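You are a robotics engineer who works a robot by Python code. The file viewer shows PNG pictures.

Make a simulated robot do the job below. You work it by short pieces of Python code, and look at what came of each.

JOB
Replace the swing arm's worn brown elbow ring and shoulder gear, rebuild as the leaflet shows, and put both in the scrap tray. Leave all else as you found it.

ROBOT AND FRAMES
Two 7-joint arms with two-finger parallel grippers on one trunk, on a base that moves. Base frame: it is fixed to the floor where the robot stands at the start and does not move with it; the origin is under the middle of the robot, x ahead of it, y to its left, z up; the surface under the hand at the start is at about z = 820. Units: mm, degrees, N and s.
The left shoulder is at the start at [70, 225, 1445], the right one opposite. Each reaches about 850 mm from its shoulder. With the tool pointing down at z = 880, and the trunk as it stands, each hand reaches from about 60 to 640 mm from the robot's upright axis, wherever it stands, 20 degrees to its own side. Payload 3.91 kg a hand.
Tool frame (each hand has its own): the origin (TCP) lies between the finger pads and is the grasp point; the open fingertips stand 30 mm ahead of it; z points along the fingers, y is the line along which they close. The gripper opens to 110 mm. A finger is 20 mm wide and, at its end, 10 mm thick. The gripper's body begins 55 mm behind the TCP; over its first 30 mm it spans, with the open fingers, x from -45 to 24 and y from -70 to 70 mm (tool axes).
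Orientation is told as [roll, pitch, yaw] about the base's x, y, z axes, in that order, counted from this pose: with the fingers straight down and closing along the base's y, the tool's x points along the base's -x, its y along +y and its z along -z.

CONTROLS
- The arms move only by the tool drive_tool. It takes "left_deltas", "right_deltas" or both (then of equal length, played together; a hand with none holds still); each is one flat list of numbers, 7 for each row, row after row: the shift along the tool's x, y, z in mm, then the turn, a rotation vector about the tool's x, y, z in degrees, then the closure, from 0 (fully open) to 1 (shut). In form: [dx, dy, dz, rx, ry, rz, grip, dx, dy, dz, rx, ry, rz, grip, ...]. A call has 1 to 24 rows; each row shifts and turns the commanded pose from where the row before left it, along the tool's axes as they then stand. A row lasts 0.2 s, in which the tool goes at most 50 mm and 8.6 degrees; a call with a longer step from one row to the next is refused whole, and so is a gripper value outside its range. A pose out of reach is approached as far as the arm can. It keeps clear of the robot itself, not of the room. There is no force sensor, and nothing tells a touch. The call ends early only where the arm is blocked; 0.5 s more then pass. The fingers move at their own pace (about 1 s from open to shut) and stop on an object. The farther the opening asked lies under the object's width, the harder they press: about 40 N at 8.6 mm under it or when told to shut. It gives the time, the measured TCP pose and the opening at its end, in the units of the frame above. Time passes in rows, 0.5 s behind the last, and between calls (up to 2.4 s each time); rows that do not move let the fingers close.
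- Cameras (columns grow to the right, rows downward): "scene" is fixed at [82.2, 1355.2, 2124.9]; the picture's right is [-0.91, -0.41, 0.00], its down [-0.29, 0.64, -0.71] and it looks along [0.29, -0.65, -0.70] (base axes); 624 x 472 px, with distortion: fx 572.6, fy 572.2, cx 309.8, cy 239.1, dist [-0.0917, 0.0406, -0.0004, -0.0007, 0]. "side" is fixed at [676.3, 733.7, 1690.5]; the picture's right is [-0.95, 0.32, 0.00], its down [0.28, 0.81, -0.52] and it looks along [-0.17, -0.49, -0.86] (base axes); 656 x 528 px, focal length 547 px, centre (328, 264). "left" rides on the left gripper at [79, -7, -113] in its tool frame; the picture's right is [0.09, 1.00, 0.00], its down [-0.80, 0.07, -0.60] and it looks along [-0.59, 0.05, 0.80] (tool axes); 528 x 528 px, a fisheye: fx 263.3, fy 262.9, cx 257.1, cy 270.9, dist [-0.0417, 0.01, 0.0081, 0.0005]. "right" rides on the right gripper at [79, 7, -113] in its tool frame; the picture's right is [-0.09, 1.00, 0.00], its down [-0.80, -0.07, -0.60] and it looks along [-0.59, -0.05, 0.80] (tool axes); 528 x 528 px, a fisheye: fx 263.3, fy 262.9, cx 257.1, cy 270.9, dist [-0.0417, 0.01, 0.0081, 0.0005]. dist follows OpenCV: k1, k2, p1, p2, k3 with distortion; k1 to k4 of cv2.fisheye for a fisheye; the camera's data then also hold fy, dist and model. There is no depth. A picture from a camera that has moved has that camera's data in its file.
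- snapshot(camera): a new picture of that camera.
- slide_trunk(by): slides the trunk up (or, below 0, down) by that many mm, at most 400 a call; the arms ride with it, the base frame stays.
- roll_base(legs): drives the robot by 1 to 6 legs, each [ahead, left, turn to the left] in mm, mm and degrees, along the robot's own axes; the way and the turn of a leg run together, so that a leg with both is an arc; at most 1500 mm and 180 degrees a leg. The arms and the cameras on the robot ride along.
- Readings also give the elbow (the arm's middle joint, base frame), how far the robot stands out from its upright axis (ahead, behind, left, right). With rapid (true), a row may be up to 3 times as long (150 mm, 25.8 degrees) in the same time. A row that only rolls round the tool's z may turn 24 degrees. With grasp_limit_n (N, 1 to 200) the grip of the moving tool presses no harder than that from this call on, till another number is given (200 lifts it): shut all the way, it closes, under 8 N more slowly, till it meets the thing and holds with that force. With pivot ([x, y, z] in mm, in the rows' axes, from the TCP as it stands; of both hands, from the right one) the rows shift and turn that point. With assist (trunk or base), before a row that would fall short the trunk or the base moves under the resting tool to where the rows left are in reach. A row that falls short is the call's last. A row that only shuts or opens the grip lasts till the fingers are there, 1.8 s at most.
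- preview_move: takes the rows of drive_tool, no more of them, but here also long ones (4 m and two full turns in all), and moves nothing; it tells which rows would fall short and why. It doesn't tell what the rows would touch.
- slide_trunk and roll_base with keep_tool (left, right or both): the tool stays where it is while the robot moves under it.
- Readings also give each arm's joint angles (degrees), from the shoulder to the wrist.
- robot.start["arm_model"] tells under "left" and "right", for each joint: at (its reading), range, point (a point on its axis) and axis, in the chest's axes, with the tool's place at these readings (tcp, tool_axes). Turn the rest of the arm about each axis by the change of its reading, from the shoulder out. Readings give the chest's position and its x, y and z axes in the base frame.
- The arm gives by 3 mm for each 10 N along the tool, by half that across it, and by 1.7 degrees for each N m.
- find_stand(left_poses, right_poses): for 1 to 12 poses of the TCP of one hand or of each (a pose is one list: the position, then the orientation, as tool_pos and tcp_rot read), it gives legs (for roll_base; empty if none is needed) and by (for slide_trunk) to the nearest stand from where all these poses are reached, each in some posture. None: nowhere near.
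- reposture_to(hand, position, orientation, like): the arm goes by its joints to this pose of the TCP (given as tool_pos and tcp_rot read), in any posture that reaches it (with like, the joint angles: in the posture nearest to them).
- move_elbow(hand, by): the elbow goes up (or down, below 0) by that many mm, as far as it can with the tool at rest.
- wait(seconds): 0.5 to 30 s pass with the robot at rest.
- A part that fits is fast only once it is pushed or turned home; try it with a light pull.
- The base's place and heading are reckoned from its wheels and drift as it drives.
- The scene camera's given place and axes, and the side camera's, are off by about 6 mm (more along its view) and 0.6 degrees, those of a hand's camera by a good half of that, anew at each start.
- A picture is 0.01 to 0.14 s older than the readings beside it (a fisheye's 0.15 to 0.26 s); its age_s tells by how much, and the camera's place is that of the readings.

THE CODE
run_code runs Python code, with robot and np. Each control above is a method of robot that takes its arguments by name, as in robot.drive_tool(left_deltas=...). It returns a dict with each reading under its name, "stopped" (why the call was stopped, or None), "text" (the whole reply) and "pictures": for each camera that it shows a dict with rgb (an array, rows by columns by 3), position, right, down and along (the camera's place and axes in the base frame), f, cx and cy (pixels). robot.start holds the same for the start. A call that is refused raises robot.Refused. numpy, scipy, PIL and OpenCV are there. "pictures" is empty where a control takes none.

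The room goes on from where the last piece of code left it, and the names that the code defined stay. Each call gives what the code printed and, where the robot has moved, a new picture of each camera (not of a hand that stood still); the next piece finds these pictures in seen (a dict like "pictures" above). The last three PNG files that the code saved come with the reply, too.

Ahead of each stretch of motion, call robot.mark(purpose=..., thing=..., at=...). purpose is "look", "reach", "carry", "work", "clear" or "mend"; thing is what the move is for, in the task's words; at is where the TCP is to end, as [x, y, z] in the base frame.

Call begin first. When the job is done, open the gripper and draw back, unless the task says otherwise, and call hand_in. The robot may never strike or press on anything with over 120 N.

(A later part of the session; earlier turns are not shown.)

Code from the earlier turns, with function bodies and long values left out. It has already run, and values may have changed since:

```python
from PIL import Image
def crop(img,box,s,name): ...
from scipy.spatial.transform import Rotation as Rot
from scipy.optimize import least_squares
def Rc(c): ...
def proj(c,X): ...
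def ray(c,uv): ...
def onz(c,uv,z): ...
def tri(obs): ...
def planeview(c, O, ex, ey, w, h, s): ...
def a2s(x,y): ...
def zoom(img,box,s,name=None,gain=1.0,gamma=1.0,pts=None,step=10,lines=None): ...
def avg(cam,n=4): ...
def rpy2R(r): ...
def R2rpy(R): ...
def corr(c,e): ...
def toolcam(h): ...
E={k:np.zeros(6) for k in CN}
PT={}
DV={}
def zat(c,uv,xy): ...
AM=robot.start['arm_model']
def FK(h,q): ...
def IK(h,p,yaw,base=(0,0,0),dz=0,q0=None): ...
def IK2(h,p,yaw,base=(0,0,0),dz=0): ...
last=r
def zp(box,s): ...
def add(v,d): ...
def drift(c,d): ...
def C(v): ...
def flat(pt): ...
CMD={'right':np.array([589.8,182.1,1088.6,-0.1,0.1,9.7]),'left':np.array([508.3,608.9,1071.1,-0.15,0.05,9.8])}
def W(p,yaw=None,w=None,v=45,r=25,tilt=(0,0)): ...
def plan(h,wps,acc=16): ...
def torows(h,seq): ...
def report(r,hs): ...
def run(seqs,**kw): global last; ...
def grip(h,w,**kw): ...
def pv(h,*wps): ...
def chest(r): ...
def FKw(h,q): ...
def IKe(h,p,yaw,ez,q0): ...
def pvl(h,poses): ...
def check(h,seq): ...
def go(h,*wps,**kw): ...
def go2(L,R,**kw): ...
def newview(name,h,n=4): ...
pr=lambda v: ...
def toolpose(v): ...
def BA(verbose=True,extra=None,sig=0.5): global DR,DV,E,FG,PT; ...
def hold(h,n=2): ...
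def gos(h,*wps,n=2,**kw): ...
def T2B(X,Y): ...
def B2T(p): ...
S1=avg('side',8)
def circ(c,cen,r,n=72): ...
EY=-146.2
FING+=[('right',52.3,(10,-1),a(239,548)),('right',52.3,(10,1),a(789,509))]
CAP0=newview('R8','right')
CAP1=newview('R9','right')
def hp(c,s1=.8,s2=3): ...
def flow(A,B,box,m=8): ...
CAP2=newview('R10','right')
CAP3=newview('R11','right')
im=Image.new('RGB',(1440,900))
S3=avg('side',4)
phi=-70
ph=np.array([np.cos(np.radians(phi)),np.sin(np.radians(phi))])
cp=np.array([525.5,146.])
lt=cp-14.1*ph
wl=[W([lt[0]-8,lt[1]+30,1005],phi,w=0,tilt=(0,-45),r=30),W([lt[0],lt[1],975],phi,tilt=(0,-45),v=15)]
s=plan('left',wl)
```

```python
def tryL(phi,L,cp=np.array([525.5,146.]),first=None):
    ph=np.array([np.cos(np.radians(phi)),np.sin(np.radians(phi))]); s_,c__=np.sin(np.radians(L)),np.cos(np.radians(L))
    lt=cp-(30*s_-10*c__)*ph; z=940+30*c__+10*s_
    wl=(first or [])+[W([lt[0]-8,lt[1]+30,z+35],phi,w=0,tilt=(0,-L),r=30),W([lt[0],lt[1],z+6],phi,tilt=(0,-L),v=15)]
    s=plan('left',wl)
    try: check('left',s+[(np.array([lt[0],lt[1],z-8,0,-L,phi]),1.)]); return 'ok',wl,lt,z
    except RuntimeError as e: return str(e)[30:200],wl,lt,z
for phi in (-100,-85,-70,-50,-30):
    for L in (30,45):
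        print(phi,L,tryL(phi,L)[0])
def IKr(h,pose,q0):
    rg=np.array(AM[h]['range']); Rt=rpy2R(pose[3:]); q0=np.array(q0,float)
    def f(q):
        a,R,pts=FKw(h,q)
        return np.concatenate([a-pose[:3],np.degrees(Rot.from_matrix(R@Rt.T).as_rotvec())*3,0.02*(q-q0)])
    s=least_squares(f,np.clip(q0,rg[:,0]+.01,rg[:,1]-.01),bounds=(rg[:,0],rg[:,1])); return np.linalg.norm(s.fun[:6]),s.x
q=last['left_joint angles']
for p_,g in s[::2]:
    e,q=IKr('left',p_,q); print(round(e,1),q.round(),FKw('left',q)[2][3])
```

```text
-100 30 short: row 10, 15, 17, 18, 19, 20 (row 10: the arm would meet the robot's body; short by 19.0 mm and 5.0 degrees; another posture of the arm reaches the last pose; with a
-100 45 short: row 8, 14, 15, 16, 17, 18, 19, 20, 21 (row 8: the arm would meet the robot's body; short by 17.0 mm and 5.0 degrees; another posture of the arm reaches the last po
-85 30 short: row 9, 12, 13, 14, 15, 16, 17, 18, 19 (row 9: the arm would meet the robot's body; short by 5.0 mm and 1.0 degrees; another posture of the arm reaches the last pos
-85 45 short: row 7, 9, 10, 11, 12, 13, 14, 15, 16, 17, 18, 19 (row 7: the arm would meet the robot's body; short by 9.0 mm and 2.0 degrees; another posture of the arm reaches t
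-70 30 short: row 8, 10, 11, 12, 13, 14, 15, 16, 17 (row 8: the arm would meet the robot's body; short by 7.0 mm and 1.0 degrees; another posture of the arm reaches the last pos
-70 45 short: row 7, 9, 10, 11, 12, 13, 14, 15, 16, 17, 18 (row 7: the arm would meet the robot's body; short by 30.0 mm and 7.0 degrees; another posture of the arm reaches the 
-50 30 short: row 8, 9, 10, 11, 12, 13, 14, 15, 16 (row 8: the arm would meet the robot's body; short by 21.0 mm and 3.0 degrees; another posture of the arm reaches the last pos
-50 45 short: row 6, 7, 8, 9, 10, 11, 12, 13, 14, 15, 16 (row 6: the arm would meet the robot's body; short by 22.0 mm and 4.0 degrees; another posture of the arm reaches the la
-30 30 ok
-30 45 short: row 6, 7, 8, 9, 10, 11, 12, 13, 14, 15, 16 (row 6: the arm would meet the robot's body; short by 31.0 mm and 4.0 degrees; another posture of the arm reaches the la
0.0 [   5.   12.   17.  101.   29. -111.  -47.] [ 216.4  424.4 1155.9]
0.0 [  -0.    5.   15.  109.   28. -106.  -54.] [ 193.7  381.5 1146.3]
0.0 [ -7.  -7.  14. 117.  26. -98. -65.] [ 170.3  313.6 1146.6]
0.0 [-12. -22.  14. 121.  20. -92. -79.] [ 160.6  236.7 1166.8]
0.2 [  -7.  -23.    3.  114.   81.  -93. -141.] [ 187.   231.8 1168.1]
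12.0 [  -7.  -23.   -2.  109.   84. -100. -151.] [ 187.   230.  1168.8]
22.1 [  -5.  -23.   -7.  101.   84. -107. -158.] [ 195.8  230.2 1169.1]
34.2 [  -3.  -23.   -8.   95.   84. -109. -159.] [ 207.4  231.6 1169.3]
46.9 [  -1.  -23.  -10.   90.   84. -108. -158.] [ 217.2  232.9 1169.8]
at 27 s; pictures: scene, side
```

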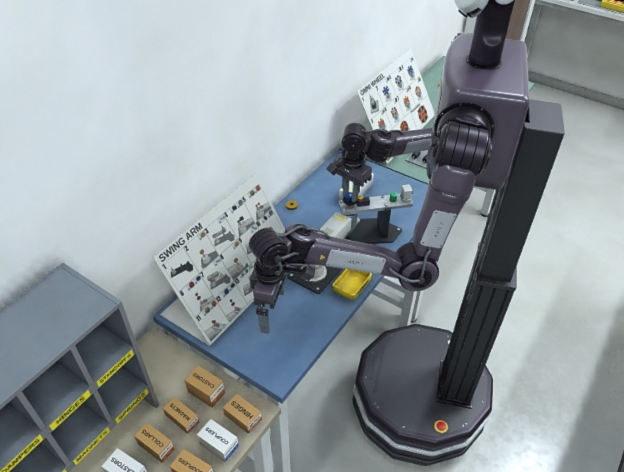

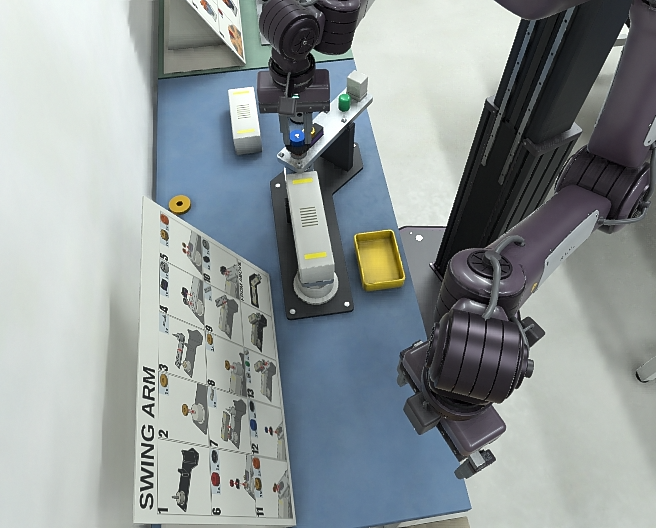

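```python
rng=np.random.default_rng(0)
def sols(h,pose,n=14):
    rg=np.array(AM[h]['range']); out=[]
    for i in range(n):
        q0=np.array([rng.uniform(-40,40),rng.uniform(-10,80),rng.uniform(-70,70),rng.uniform(60,130),rng.uniform(-70,70),rng.uniform(-110,-20),rng.uniform(-90,90)])
        e,q=IKr(h,np.array(pose,float),q0)
        if e<.5: out.append(q)
    return sorted(out,key=lambda q:q[1])
def handpts(p,R,w=0):
    P_=[]
    for x in np.linspace(-45,24,6):
        for y in np.linspace(-75,75,11):
            for z in np.linspace(-55,-115,5): P_.append((x,y,z))
    for t in np.linspace(0,2*np.pi,12,endpoint=False):
        for z in np.linspace(-115,-240,9): P_.append((50*np.cos(t),50*np.sin(t),z))
    for x in (40,60,80,105):
        for y in (-22,0,22):
            for z in (-100,-125,-150): P_.append((x,y,z))
    for s_ in (-1,1):
        for z in np.linspace(30,-55,8):
            for x in(-10,10): P_.append((x,s_*(w/2+14),z))
    return p+np.array(P_)@R.T
from scipy.spatial import cKDTree
RT=cKDTree(handpts(CMD['right'][:3],rpy2R(CMD['right'][3:]),25))
for phi,L in [(-30,30),(-30,45),(-45,45),(-60,45),(-70,40),(-50,55)]:
    ph=np.array([np.cos(np.radians(phi)),np.sin(np.radians(phi))]); s_,c__=np.sin(np.radians(L)),np.cos(np.radians(L))
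    lt=cp-(30*s_-10*c__)*ph; z=940+30*c__+10*s_; pose=[lt[0],lt[1],z,0,-L,phi]
    hpn=handpts(np.array(pose[:3]),rpy2R(pose[3:]))
    print(phi,L,'gap',RT.query(hpn)[0].min().round(1))
    for q in sols('left',pose,8)[::2]: print('    ',q.round(),FKw('left',q)[2][3])
```

```text
-30 30 gap 5.1
     [-29. -23. -23. 106.  24. -55. -59.] [  87.9  206.5 1197.4]
     [-23.  -7. -30. 106.  16. -59. -34.] [  92.   285.7 1165.1]
     [-11.  11. -40. 107.   0. -61.   2.] [ 131.2  385.8 1150.9]
     [ -5.  18. -46. 107.  -7. -60.  18.] [ 159.1  424.  1154.7]
-30 45 gap 4.4
     [-37. -23. -12. 108. -11. -41. -42.] [  55.3  204.5 1213.6]
     [-26.   6. -29. 108.  -2. -39. -12.] [  66.3  348.7 1167.4]
     [-11.  24. -48. 108.   4. -39.  11.] [ 124.2  447.1 1166.7]
     [  6.  34. -67. 108.   9. -40.  28.] [ 191.3  503.3 1187.1]
-45 45 gap 15.8
     [-30. -23.  -2. 105. -33. -51. -38.] [  84.5  212.7 1195.3]
     [-25.  -4. -14. 105. -31. -44. -17.] [  78.9  306.9 1165.6]
     [-18.  13. -26. 106. -26. -39.   0.] [ 100.8  393.  1158.8]
     [ 19.  40. -73. 107.  -9. -31.  38.] [ 233.6  537.  1216.1]
-60 45 gap 30.2
     [-19. -23.   8.  99. -58. -59. -31.] [ 132.2  224.1 1176. ]
     [-11.  10. -19. 100. -50. -38.   1.] [ 136.2  388.8 1150.4]
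     [ -9.  14. -22. 100. -48. -36.   4.] [ 141.9  406.6 1152.6]
     [  9.  34. -51. 102. -34. -24.  25.] [ 206.7  509.4 1191.8]
-70 40 gap 29.0
     [ -8.  -3.  -7.  94. -68. -53.  -7.] [ 164.4  325.2 1145.7]
     [  7.  24. -38.  97. -54. -31.  18.] [ 211.4  465.  1169.1]
     [ 17.  32. -53.  98. -46. -24.  27.] [ 245.9  507.  1197.3]
-50 55 gap 38.3
     [-25. -20.   7.  99. -54. -40. -29.] [  98.5  234.7 1179.6]
     [-12.  24. -33. 103. -26. -19.   8.] [ 119.7  453.4 1169.9]
     [ -4.  33. -46. 103. -18. -16.  17.] [ 152.7  498.1 1185.5]
     [ 15.  42. -71. 104.  -4. -14.  31.] [ 215.   543.9 1218.4]
at 27 s; pictures: none, as the robot has not moved
```

```python
phi,L=-62,45
ph=np.array([np.cos(np.radians(phi)),np.sin(np.radians(phi))]); s_,c__=np.sin(np.radians(L)),np.cos(np.radians(L))
lt=cp-(30*s_-10*c__)*ph; zc=940+30*c__+10*s_
pre=np.array([lt[0]-25*ph[0],lt[1]-25*ph[1],zc+50,0,-L,phi]); print(lt,zc,pre)
e,q1=IKr('left',pre,[5,32,-48,104,-36,-28,22]); print(e,q1)
q0=np.array(last['left_joint angles'])
for t in np.linspace(0,1,9):
    a,R,pts=FKw('left',q0+(q1-q0)*t); hpn=handpts(a,R,110); print(a,R2rpy(R),'low',hpn[:,2].min().round(),'maxx',hpn[:,0].max().round(),'gap',RT.query(hpn)[0].min().round())
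```

```text
[518.9 158.5] 968.2842712474618 [ 507.1  180.6 1018.3    0.   -45.   -62. ]
0.0034422705984096733 [  6.1  38.1 -42.4 111.9 -43.7 -25.6  31.1]
[ 505.3  605.5 1072.3] [-0.  -0.   9.7] low 1042.0 maxx 562.0 gap 346.0
[ 549.4  609.7 1085.7] [13.3 -5.7  2.4] low 1040.0 maxx 594.0 gap 326.0
[ 598.6  591.9 1099.6] [ 24.  -12.4  -7.6] low 1043.0 maxx 631.0 gap 300.0
[ 643.5  548.9 1108.2] [ 31.7 -19.  -20.1] low 1047.0 maxx 675.0 gap 251.0
[ 673.3  483.3 1106.8] [ 36.  -25.2 -33.8] low 1044.0 maxx 716.0 gap 203.0
[ 678.4  402.4 1093.6] [ 35.9 -31.  -47. ] low 1033.0 maxx 732.0 gap 139.0
[ 652.4  317.3 1070.5] [ 30.5 -36.6 -57.6] low 1016.0 maxx 717.0 gap 74.0
[ 594.   239.8 1042.8] [ 18.8 -41.8 -63.2] low 998.0 maxx 666.0 gap 20.0
[ 507.1  180.6 1018.3] [  0. -45. -62.] low 990.0 maxx 581.0 gap 30.0
at 27 s; pictures: none, as the robot has not moved
```

```python
for mid,ym,Lm in [((520,440,1040),5,40),((520,400,1040),-5,40),((515,380,1035),-15,40),((520,450,1040),10,45)]:
    wl=[W(mid,ym,w=0,tilt=(0,-Lm),r=80),W([pre[0],pre[1]+5,1003],phi,tilt=(0,-L),r=20),W([lt[0],lt[1],zc+5],phi,tilt=(0,-L),v=14)]
    s=plan('left',wl)
    try: check('left',s+[(np.array([lt[0],lt[1],zc-8,0,-L,phi]),1.)]); res='ok'
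    except RuntimeError as e: res=str(e)[:160]
    hh=[handpts(q[:3],rpy2R(q[3:]),0) for q,g in s]
    print(mid,len(s),res,'gap',min(RT.query(x)[0].min() for x in hh).round(),'low',min(x[:,2].min() for x in hh[:-2]).round())
```

```text
(520, 440, 1040) 18 preview: left hand would fall short: row 4, 5, 6, 7, 8, 9, 10, 11, 12, 13, 14, 15, 16, 17, 18, 19 (row 4: the arm would meet the robot's body; short by 6.0 mm a gap 28.0 low 962.0
(520, 400, 1040) 17 preview: left hand would fall short: row 4, 5, 6, 7, 8, 9, 10, 11, 12, 13, 14, 15, 16, 17, 18 (row 4: the arm would meet the robot's body; short by 8.0 mm and 2 gap 28.0 low 962.0
(515, 380, 1035) 17 preview: left hand would fall short: row 5, 6, 7, 8, 9, 10, 11, 12, 13, 14, 15, 16, 17, 18 (row 5: the arm would meet the robot's body; short by 38.0 mm and 7.0 gap 28.0 low 962.0
(520, 450, 1040) 19 preview: left hand would fall short: row 4, 5, 6, 7, 8, 15, 16, 17, 18, 19, 20 (row 4: the arm would meet the robot's body; short by 4.0 mm and 1.0 degrees; ano gap 28.0 low 962.0
at 27 s; pictures: scene, side
```

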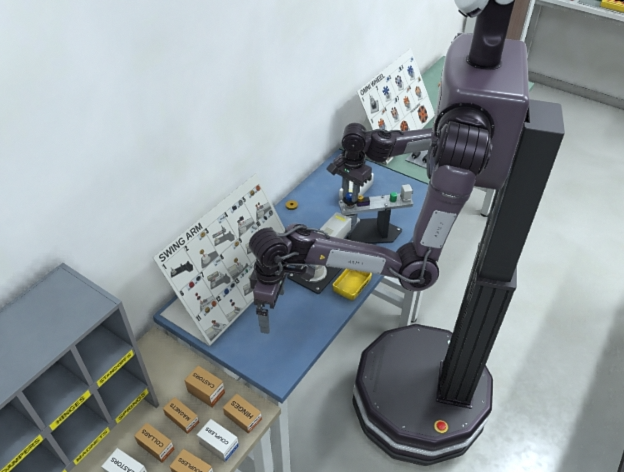

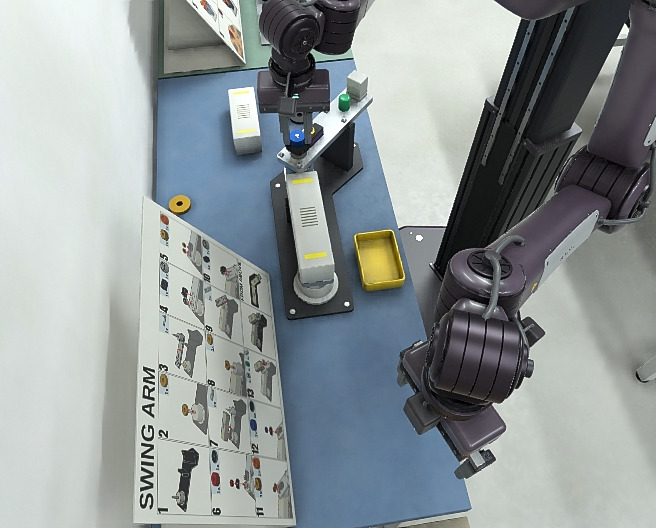

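```python
def trace(h,s,step=1):
    q=last[h+'_joint angles']
    for i,(p_,g) in enumerate(s):
        e,q=IKr(h,p_,q)
        if i%step==0: print(i+1,p_.round(),round(e,1),q.round(),FKw(h,q)[2][3].round())
trace('left',s)
```

```text
1 [ 508.  601. 1070.   -0.   -2.   10.] 0.0 [   5.   12.   17.  101.   30. -111.  -47.] [ 216.  422. 1155.]
2 [ 509.  584. 1067.   -0.   -7.   10.] 0.0 [   3.    7.   18.  106.   32. -106.  -48.] [ 206.  399. 1149.]
3 [ 511.  559. 1062.   -0.  -14.   10.] 0.0 [ -1.  -0.  19. 112.  33. -98. -51.] [ 193.  355. 1145.]
4 [ 513.  531. 1056.   -0.  -22.   10.] 0.0 [ -4. -13.  22. 117.  32. -88. -57.] [ 189.  291. 1150.]
5 [ 516.  503. 1051.   -0.  -30.   10.] 0.2 [ -9. -23.  34. 121. -23. -76. -17.] [ 172.  239. 1165.]
6 [ 518.  471. 1044.   -0.  -38.    9.] 0.0 [-18. -23.  28. 123. -27. -63. -11.] [ 129.  230. 1174.]
7 [ 518.  432. 1038.   -0.  -43.    4.] 0.0 [-26. -23.  23. 124. -30. -52. -11.] [  98.  223. 1185.]
8 [ 517.  398. 1033.   -0.  -45.   -4.] 0.0 [-28. -23.  22. 123. -37. -49. -11.] [  89.  222. 1189.]
9 [ 516.  369. 1029.    0.  -45.  -12.] 0.0 [-28. -22.  22. 122. -44. -49. -10.] [  87.  228. 1187.]
10 [ 515.  340. 1025.    0.  -45.  -20.] 0.0 [-27. -20.  20. 120. -50. -50.  -9.] [  87.  235. 1184.]
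11 [ 513.  311. 1020.    0.  -45.  -28.] 0.0 [-26. -19.  19. 119. -56. -50.  -9.] [  89.  243. 1179.]
12 [ 512.  281. 1016.    0.  -45.  -36.] 0.0 [-25. -17.  16. 116. -62. -51.  -8.] [  95.  250. 1175.]
13 [ 510.  252. 1012.    0.  -45.  -44.] 0.0 [-22. -16.  14. 113. -66. -52.  -8.] [ 103.  258. 1169.]
14 [ 509.  223. 1008.    0.  -45.  -52.] 0.0 [-20. -15.  11. 110. -71. -54.  -8.] [ 115.  265. 1164.]
15 [ 508.  200. 1005.    0.  -45.  -58.] 0.0 [-17. -14.   9. 107. -74. -55.  -8.] [ 127.  269. 1160.]
16 [509. 184. 999.   0. -45. -61.] 0.0 [-16. -14.   7. 104. -74. -55. -10.] [ 132.  270. 1159.]
17 [512. 174. 990.   0. -45. -62.] 0.0 [-16. -14.   5. 102. -70. -55. -13.] [ 133.  270. 1159.]
18 [516. 165. 980.   0. -45. -62.] 0.0 [-16. -14.   3. 100. -65. -54. -16.] [ 132.  270. 1159.]
19 [519. 158. 973.   0. -45. -62.] 0.0 [-16. -13.   2.  98. -62. -54. -19.] [ 132.  271. 1159.]
at 27 s; pictures: none, as the robot has not moved
```

```python
good=[]
for mid,ym,Lm in [((540,520,1050),35,25),((540,480,1045),25,30),((520,400,1030),15,25),((500,350,1020),0,15),((500,300,1010),-15,15),((500,300,1010),-30,10),((490,260,1010),-40,10),((490,260,1010),-62,0)]:
    wl=[W(mid,ym,w=0,tilt=(0,-Lm),r=80),W([pre[0],pre[1]+5,1003],phi,tilt=(0,-L),r=20),W([lt[0],lt[1],zc+5],phi,tilt=(0,-L),v=14)]
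    s=plan('left',wl)
    try: check('left',s+[(np.array([lt[0],lt[1],zc-8,0,-L,phi]),1.)]); res='ok'; good.append(wl)
    except RuntimeError as e: res=str(e)[35:140]
    hh=[handpts(q[:3],rpy2R(q[3:]),0) for q,g in s]
    print(mid,ym,Lm,len(s),res,'gap',min(RT.query(x)[0].min() for x in hh).round(),'low',min(x[:,2].min() for x in hh[:-2]).round())
if good: trace('left',plan('left',good[0]),2)
```

```text
(540, 520, 1050) 35 25 21 : row 7 (row 7: the arm would meet the robot's body; short by 26.0 mm and 8.0 degrees; another posture of gap 28.0 low 962.0
(540, 480, 1045) 25 30 20 ok gap 28.0 low 961.0
(520, 400, 1030) 15 25 19 : row 7 (row 7: the arm would meet the robot's body; short by 22.0 mm and 5.0 degrees; another posture of gap 28.0 low 962.0
(500, 350, 1020) 0 15 19 : row 9 (row 9: the arm would meet the robot's body; short by 6.0 mm and 2.0 degrees; another posture of  gap 28.0 low 962.0
(500, 300, 1010) -15 15 19 : row 10 (row 10: the arm would meet the robot's body; short by 9.0 mm and 3.0 degrees; another posture o gap 28.0 low 961.0
(500, 300, 1010) -30 10 18 : row 10, 11, 12, 13, 14, 15, 16, 17, 18, 19 (row 10: the arm would meet the robot's body; short by 12.0  gap 28.0 low 961.0
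(490, 260, 1010) -40 10 18 : row 11, 12, 13, 14, 15, 16, 17, 18 (row 11: the arm would meet the robot's body; short by 14.0 mm and 6 gap 28.0 low 961.0
(490, 260, 1010) -62 0 19 : row 12, 13, 14, 15, 16, 17, 18, 19, 20 (row 12: the arm would meet the robot's body; short by 5.0 mm an gap 28.0 low 962.0
1 [ 509.  601. 1070.   -0.   -2.   11.] 0.0 [   6.   12.   17.  101.   30. -111.  -46.] [ 217.  424. 1156.]
3 [ 520.  557. 1061.   -0.  -12.   16.] 0.0 [  -0.    4.   14.  109.   36. -100.  -43.] [ 194.  377. 1146.]
5 [ 534.  490. 1048.   -0.  -26.   20.] 0.0 [-10. -10.   8. 118.  37. -77. -40.] [ 159.  293. 1150.]
7 [ 534.  422. 1037.    0.  -33.    8.] 0.0 [-21. -23.  10. 122.  11. -66. -36.] [ 123.  223. 1178.]
9 [ 528.  371. 1029.    0.  -36.   -7.] 0.0 [-25. -23.  13. 123. -20. -63. -23.] [ 101.  220. 1186.]
11 [ 522.  319. 1022.    0.  -38.  -23.] 0.0 [-26. -23.  15. 120. -42. -61. -17.] [ 100.  221. 1186.]
13 [ 516.  268. 1015.    0.  -41.  -38.] 0.0 [-23. -23.  16. 116. -59. -60. -15.] [ 111.  223. 1181.]
15 [ 511.  217. 1007.    0.  -43.  -53.] 0.0 [-19. -22.  15. 109. -73. -60. -14.] [ 130.  232. 1173.]
17 [509. 183. 998.   0. -45. -61.] 0.0 [-16. -21.  12. 104. -76. -60. -15.] [ 141.  238. 1169.]
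19 [516. 165. 980.   0. -45. -62.] 0.0 [-17. -20.   8. 100. -66. -59. -22.] [ 137.  241. 1168.]
at 27 s; pictures: scene, side
```

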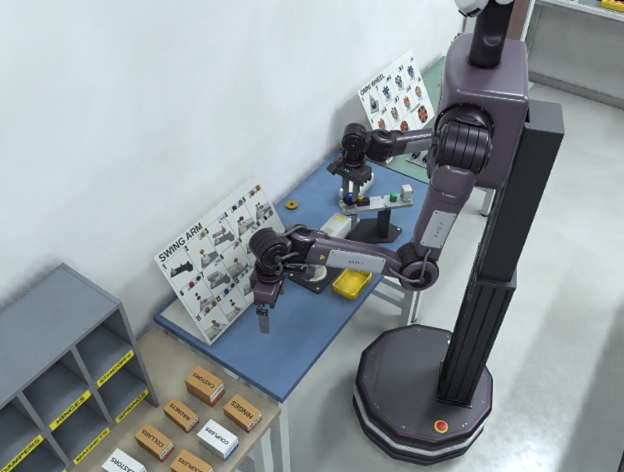

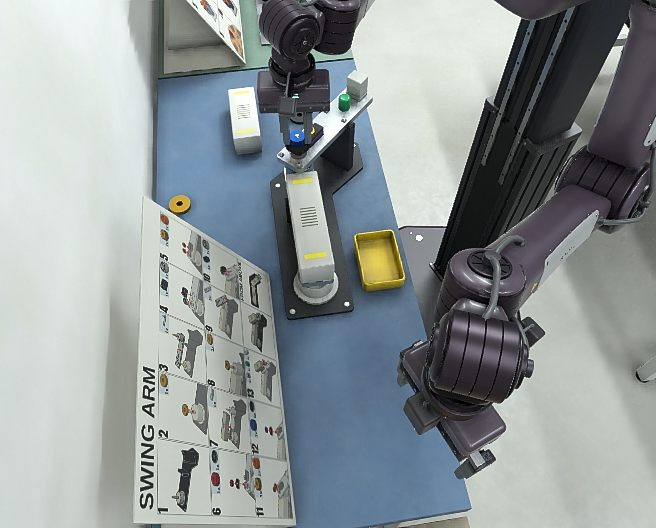

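```python
def minelb(s):
    q=last['left_joint angles']; m=1e9; em=0; j=0
    for p_,g in s:
        q0=np.array(q); e,q=IKr('left',p_,q); em=max(em,e); j=max(j,np.abs(q-q0).max()); m=min(m,q[1])
    return round(m),round(em,1),round(j),q.round()
for mid,ym,rl,Lm in [((545,490,1050),10,15,25),((545,490,1050),10,22,25),((545,470,1045),0,22,28),((545,450,1045),-10,25,30),((545,450,1045),-10,32,30),((545,420,1045),-20,32,30)]:
    wl=[W(mid,ym,w=0,tilt=(rl,-Lm),r=80),W([pre[0],pre[1]+5,1003],phi,tilt=(0,-L),r=20),W([lt[0],lt[1],zc+5],phi,tilt=(0,-L),v=14)]
    s=plan('left',wl)
    try: check('left',s+[(np.array([lt[0],lt[1],zc-8,0,-L,phi]),1.)]); res='ok'
    except RuntimeError as e: res=str(e)[35:100]
    hh=[handpts(q[:3],rpy2R(q[3:]),0) for q,g in s]
    print(mid,ym,rl,Lm,len(s),res,minelb(s),'gap',min(RT.query(x)[0].min() for x in hh).round(),'low',min(x[:,2].min() for x in hh[:-2]).round(),max(x[:,0].max() for x in hh).round())
```

```text
(545, 490, 1050) 10 15 25 18 : row 8 (row 8: the arm would meet the robot's body; short by 19. (-23, np.float64(0.0), 18, array([-17., -20.,   7.,  98., -63., -58., -26.])) gap 28.0 low 962.0 582.0
(545, 490, 1050) 10 22 25 19 ok (-6, np.float64(0.0), 16, array([-15.,  -6.,  -4.,  99., -60., -49., -12.])) gap 28.0 low 961.0 582.0
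(545, 470, 1045) 0 22 28 18 ok (-14, np.float64(0.0), 18, array([-16., -13.,   2.,  98., -62., -54., -19.])) gap 28.0 low 962.0 582.0
(545, 450, 1045) -10 25 30 18 ok (-12, np.float64(0.0), 19, array([-16., -12.,   0.,  99., -62., -53., -17.])) gap 28.0 low 962.0 582.0
(545, 450, 1045) -10 32 30 19 ok (12, np.float64(0.0), 19, array([ -9.,  12., -20., 100., -53., -37.,   4.])) gap 28.0 low 961.0 582.0
(545, 420, 1045) -20 32 30 18 ok (6, np.float64(0.0), 21, array([-12.,   6., -14., 100., -56., -41.,  -2.])) gap 28.0 low 962.0 582.0
at 27 s; pictures: scene, side
```

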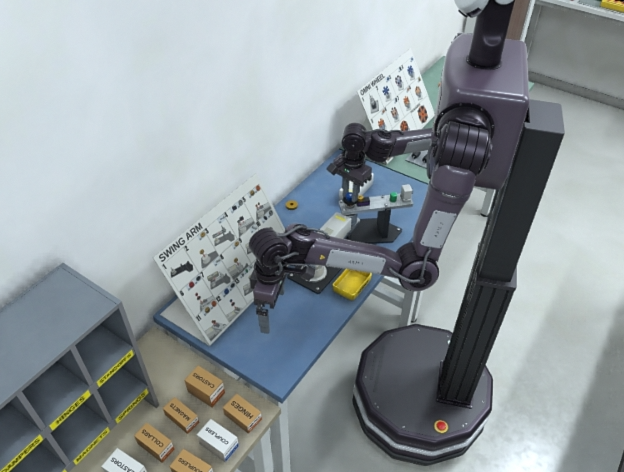

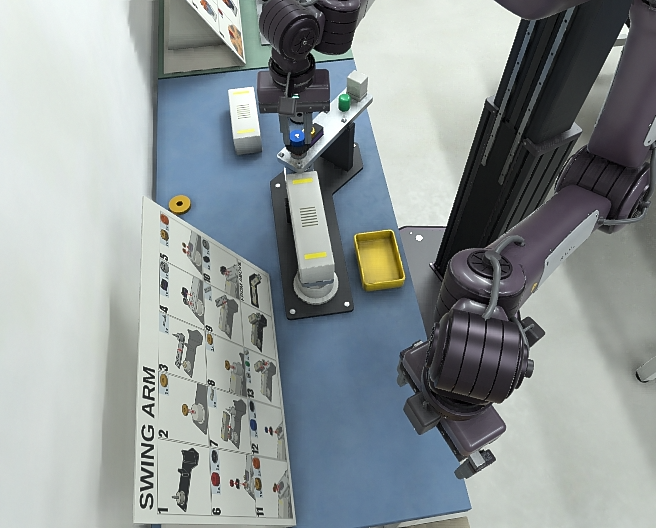

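```python
wl=[W((545,450,1045),-10,w=0,tilt=(32,-30),r=80),W([pre[0],pre[1]+5,1003],phi,tilt=(0,-L),r=20),W([lt[0],lt[1],zc+7],phi,tilt=(0,-L),v=14)]
robot.mark(purpose='reach',thing='upper arm, to hold it down',at=[lt[0],lt[1],zc])
r=gos('left',*wl); print(r['left_elbow'])
LH=newview('L3','left'); S4=avg('side',4)
zoom(S4,(240,90,400,290),5,'a.png',gamma=.8); zoom(LH,(100,60,420,310),3.5,'b.png',gamma=.7,pts=proj(C('L3'),[PT[n] for n in PT]))
```

```text
Traceback (most recent call last):
  File "code42", line 4, in <module>
    r=gos('left',*wl); print(r['left_elbow'])
  File "code23", line 9, in gos
    s=plan(h,list(wps)); check(h,s); return run({h:s+[s[-1]]*n},**kw)
                                            ~~~^^^^^^^^^^^^^^^^^^^^^^
  File "code14", line 56, in run
    r=robot.drive_tool(**a,**kw); last=r
Refused: row 9 steps farther than a row can; nothing moved
at 27 s; pictures: scene, side
```

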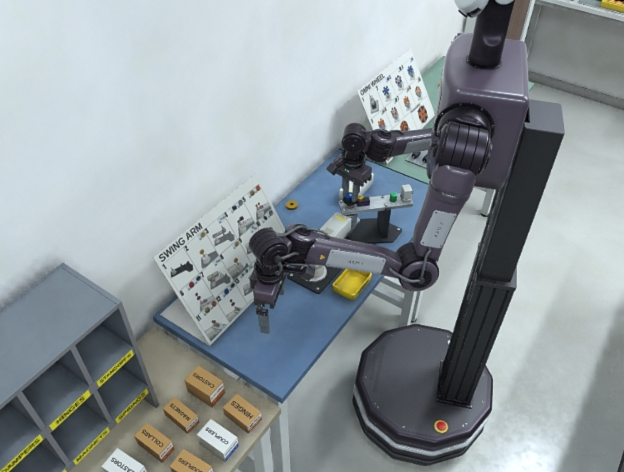

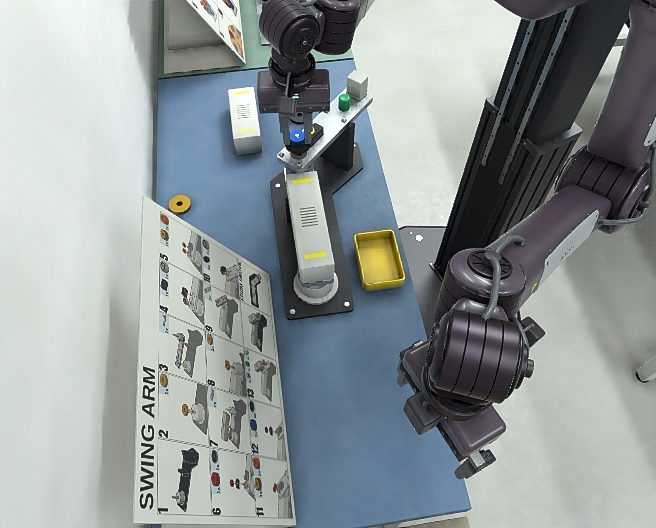

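```python
wl=[W((545,450,1045),-10,w=0,tilt=(32,-30),r=80,v=42),W([pre[0],pre[1]+5,1003],phi,tilt=(0,-L),r=20,v=36),W([lt[0],lt[1],zc+7],phi,tilt=(0,-L),v=14)]
s=plan('left',wl); rows=np.array(torows('left',s)).reshape(-1,7); print(len(s),np.linalg.norm(rows[:,3:6],axis=1).max(),np.linalg.norm(rows[:,:3],axis=1).max())
robot.mark(purpose='reach',thing='upper arm, to hold it down',at=[float(lt[0]),float(lt[1]),float(zc)])
r=gos('left',*wl); print(r['left_elbow'])
LH=newview('L3','left'); S4=avg('side',4)
zoom(S4,(240,90,400,290),5,'a.png',gamma=.8); zoom(LH,(100,60,420,310),3.5,'b.png',gamma=.7,pts=proj(C('L3'),[PT[n] for n in PT]))
```

```text
21 7.6869062499748635 32.16344871830399
left t 32.3 cmd [518.9 158.5 975.3   0.  -45.  -62. ] err [-0.8 -1.5  1.1 -0.1  0.   0.1] w 0.0 q [ -9.  13. -22. 101. -52. -37.   5.] chest z 1444.2
[141.9, 404.4, 1152.0]
L3 cam in cmd frame [ 0.9 -0.9  0. ] [-0.1  0.   0.2]
at 32 s; pictures: scene, left, side, a.png, b.png
```

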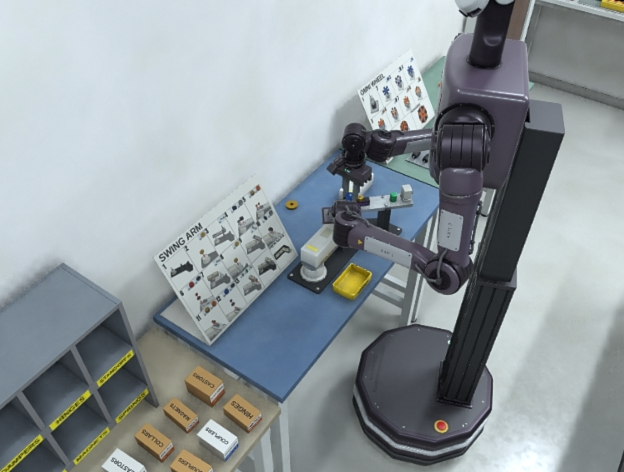

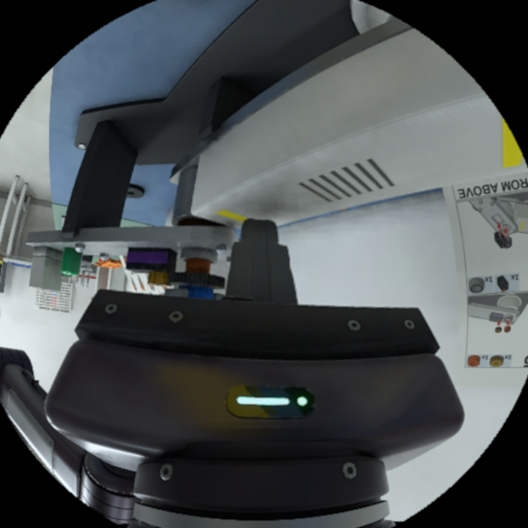

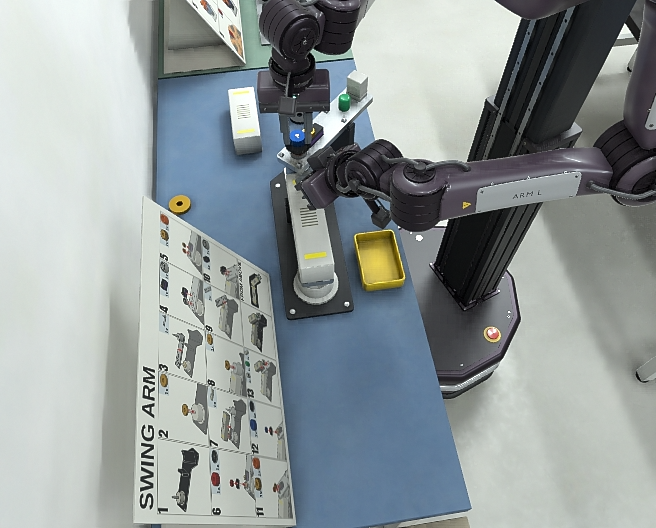

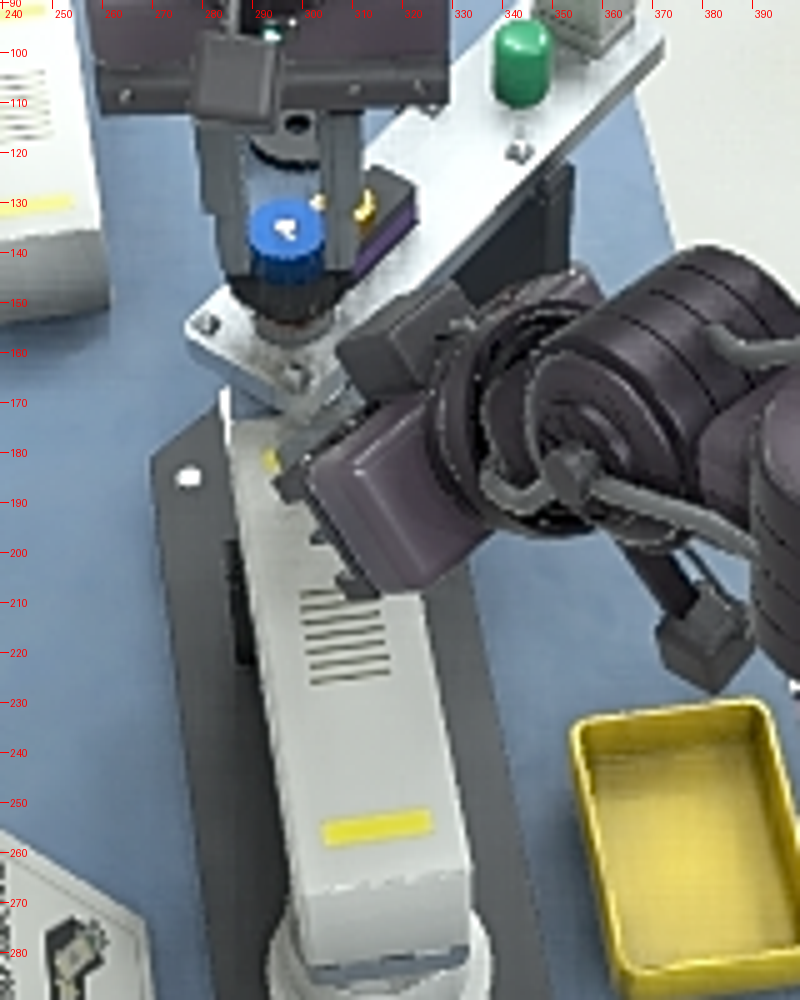

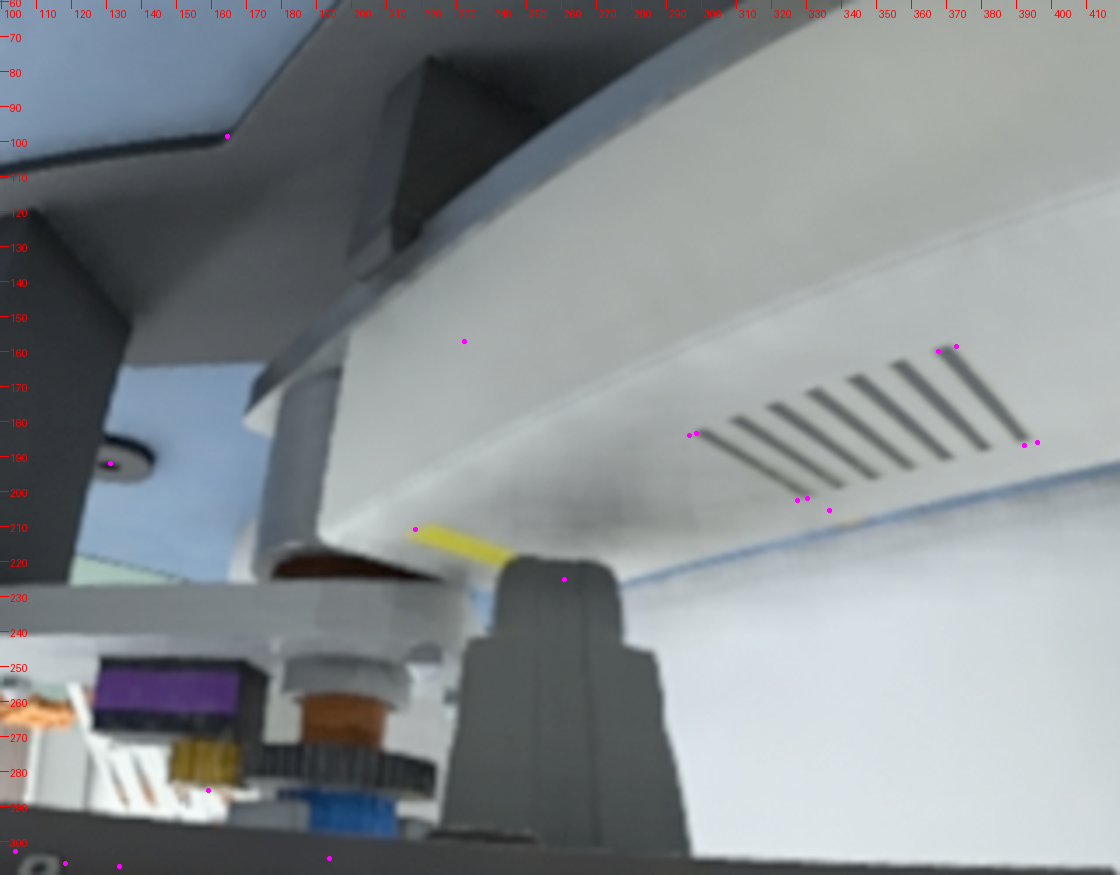

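```python
b=zp((100,60),3.5)
add('L3',{'uv1n':b(699,430),'uv2n':b(943,347),'uv3n':b(1027,440),'uv4n':b(806,497),'ue_n':b(421,529),'gear':b(112,464)})
FING+=[('left',0.,(10,0),b(553,557))] if False else []
BA(verbose=False); print(DV['L3'],E['left'])
cl=C('L3'); e=PT['epost']+np.array([0.8,0,0]); print(e)
LL=[(954.5,15),(963.5,15),(963.5,11),(976,11),(976,22),(984,22),(984,14),(944.5,21),(936.5,21),(936.5,24)]
zoom(LH,(160,195,250,300),12,'a.png',gamma=.55,lines=[circ(cl,[e[0],e[1],z],r) for z,r in LL]).rotate(180).save('a.png')
zoom(LH,(160,195,250,300),12,'b.png',gamma=.55).rotate(180).save('b.png')
zoom(LH,(445,170,528,380),6,'c.png',gamma=.9).rotate(180).save('c.png')
```

```text
[-0.2  0.2 -0.1 -0.   0.  -0. ] [-0.1  1.5  3.  -0.   0.2 -0.1]
[512.8  74.8 998.5]
at 32 s; pictures: a.png, b.png, c.png
```

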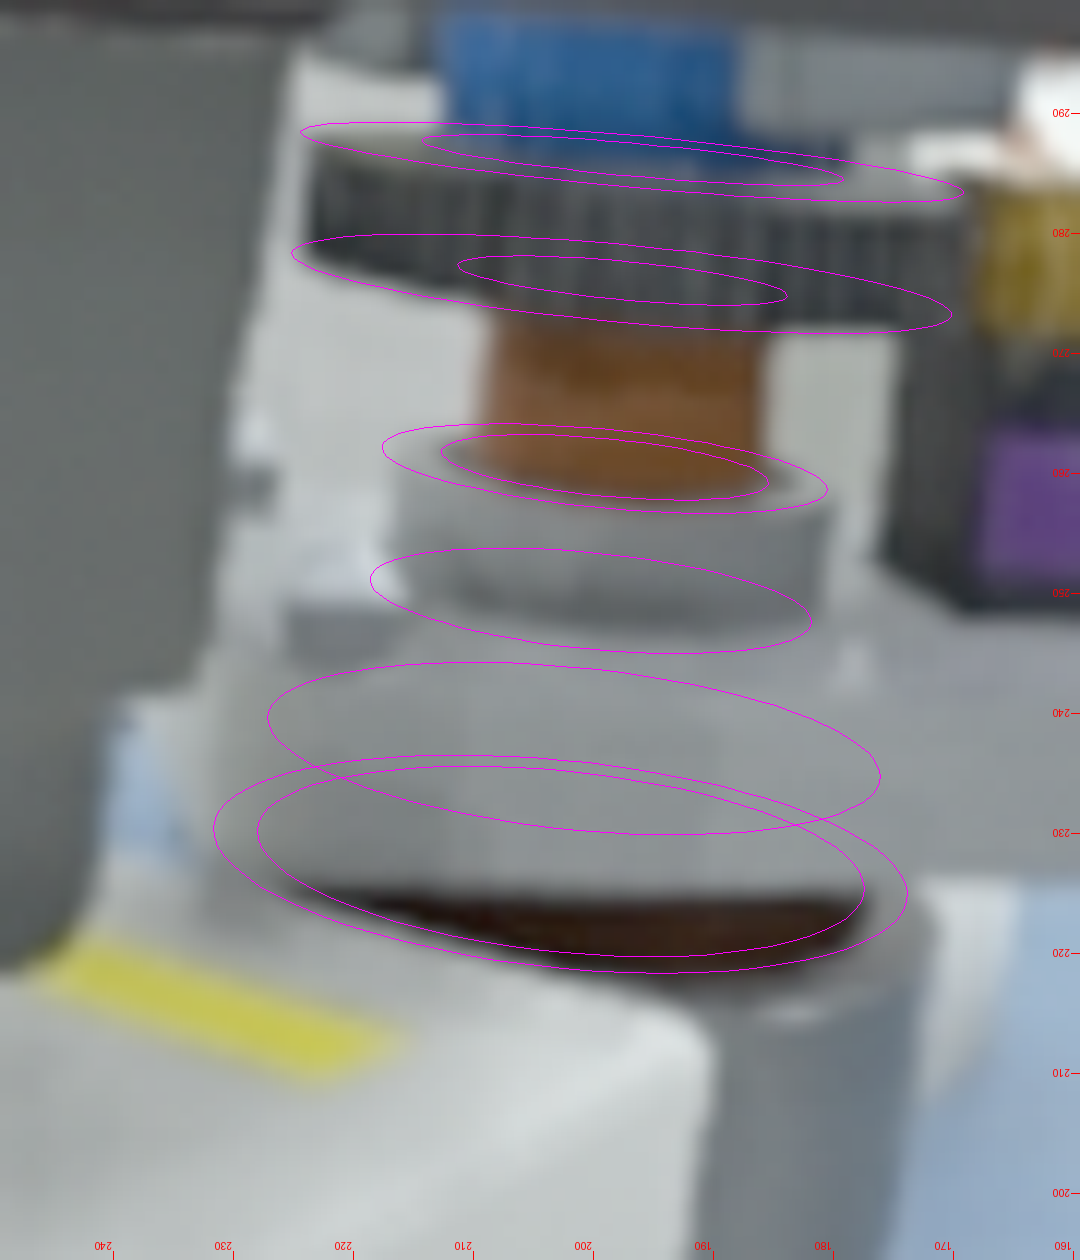

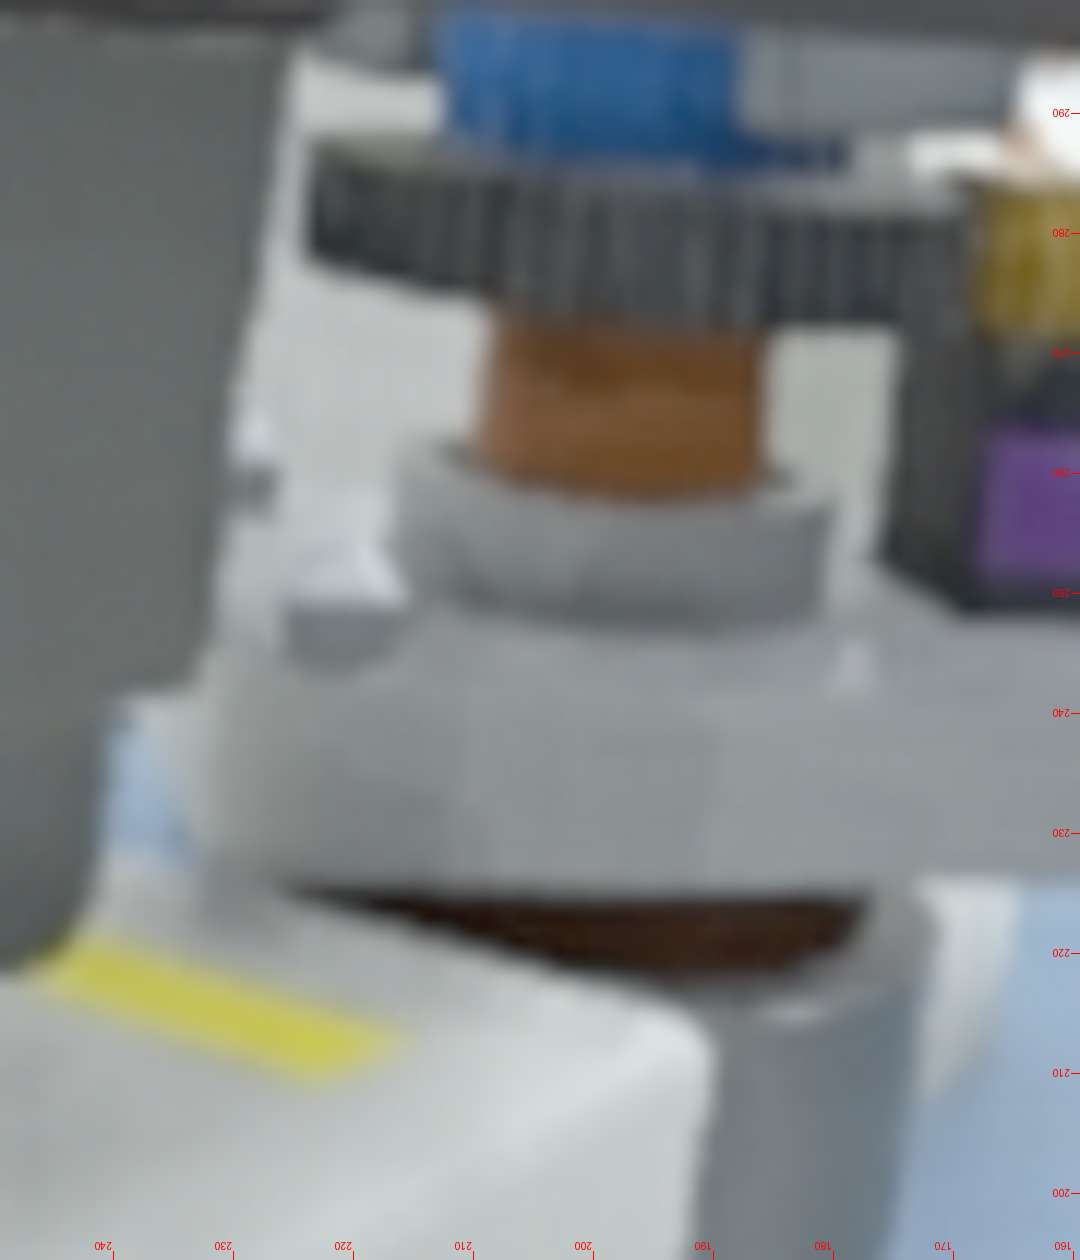

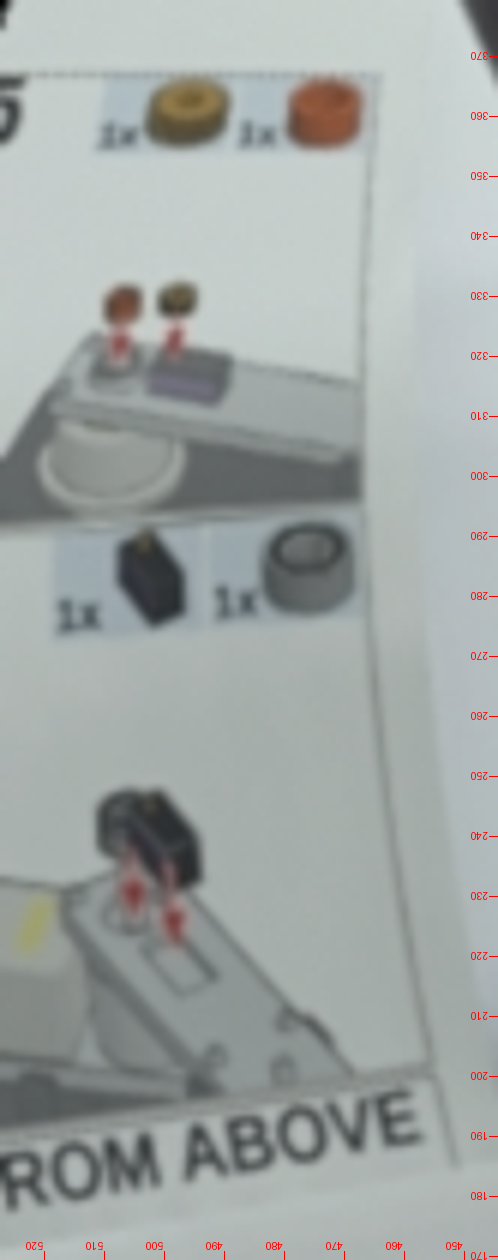

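```python
robot.mark(purpose='work',thing='upper arm, held down',at=[float(lt[0]),float(lt[1]),float(zc)])
r=go('left',W([None,None,zc-8],tilt=(0,-L),v=6))
robot.mark(purpose='work',thing='blue cap on the elbow',at=[512.4,75.9,1032])
r=gos('right',W([None,None,1032],v=3),n=1); report(r,['left'])
CAP4=newview('R12','right'); LH2=avg('left')
im=Image.new('RGB',(1440,900)); im.paste(zoom(CAP3,(200,150,320,300),6,gamma=.7),(0,0)); im.paste(zoom(CAP4,(200,150,320,300),6,gamma=.7),(720,0)); im.save('a.png')
zoom(LH2,(120,150,300,310),6,'b.png',gamma=.55).rotate(180).save('b.png')
```

```text
left t 33.3 cmd [518.9 158.5 960.3   0.  -45.  -62. ] err [ 0.9 -2.1  8.3  0.5 -1.  -0.5] w 0.0 q [ -9.  13. -22.  99. -50. -35.   3.] chest z 1444.1
right t 34.5 cmd [ 512.4   75.9 1032.     0.     0.  -106.2] err [ -1.5   0.5 -12.   -0.2  -0.2  -0.2] w 24.8 q [  -6.   14.  -37.  116.   32. -105.  123.] chest z 1444.8
left t 34.5 cmd [518.9 158.5 960.3   0.  -45.  -62. ] err [ 2.  -1.9  9.4  0.6 -1.3 -0.5] w 0.0 q [ -9.  13. -22. 100. -50. -35.   3.] chest z 1444.8
R12 cam in cmd frame [-1.3 -1.2 12.4] [ 0.2  0.3 -0. ]
at 35 s; pictures: scene, left, side, a.png, b.png
```

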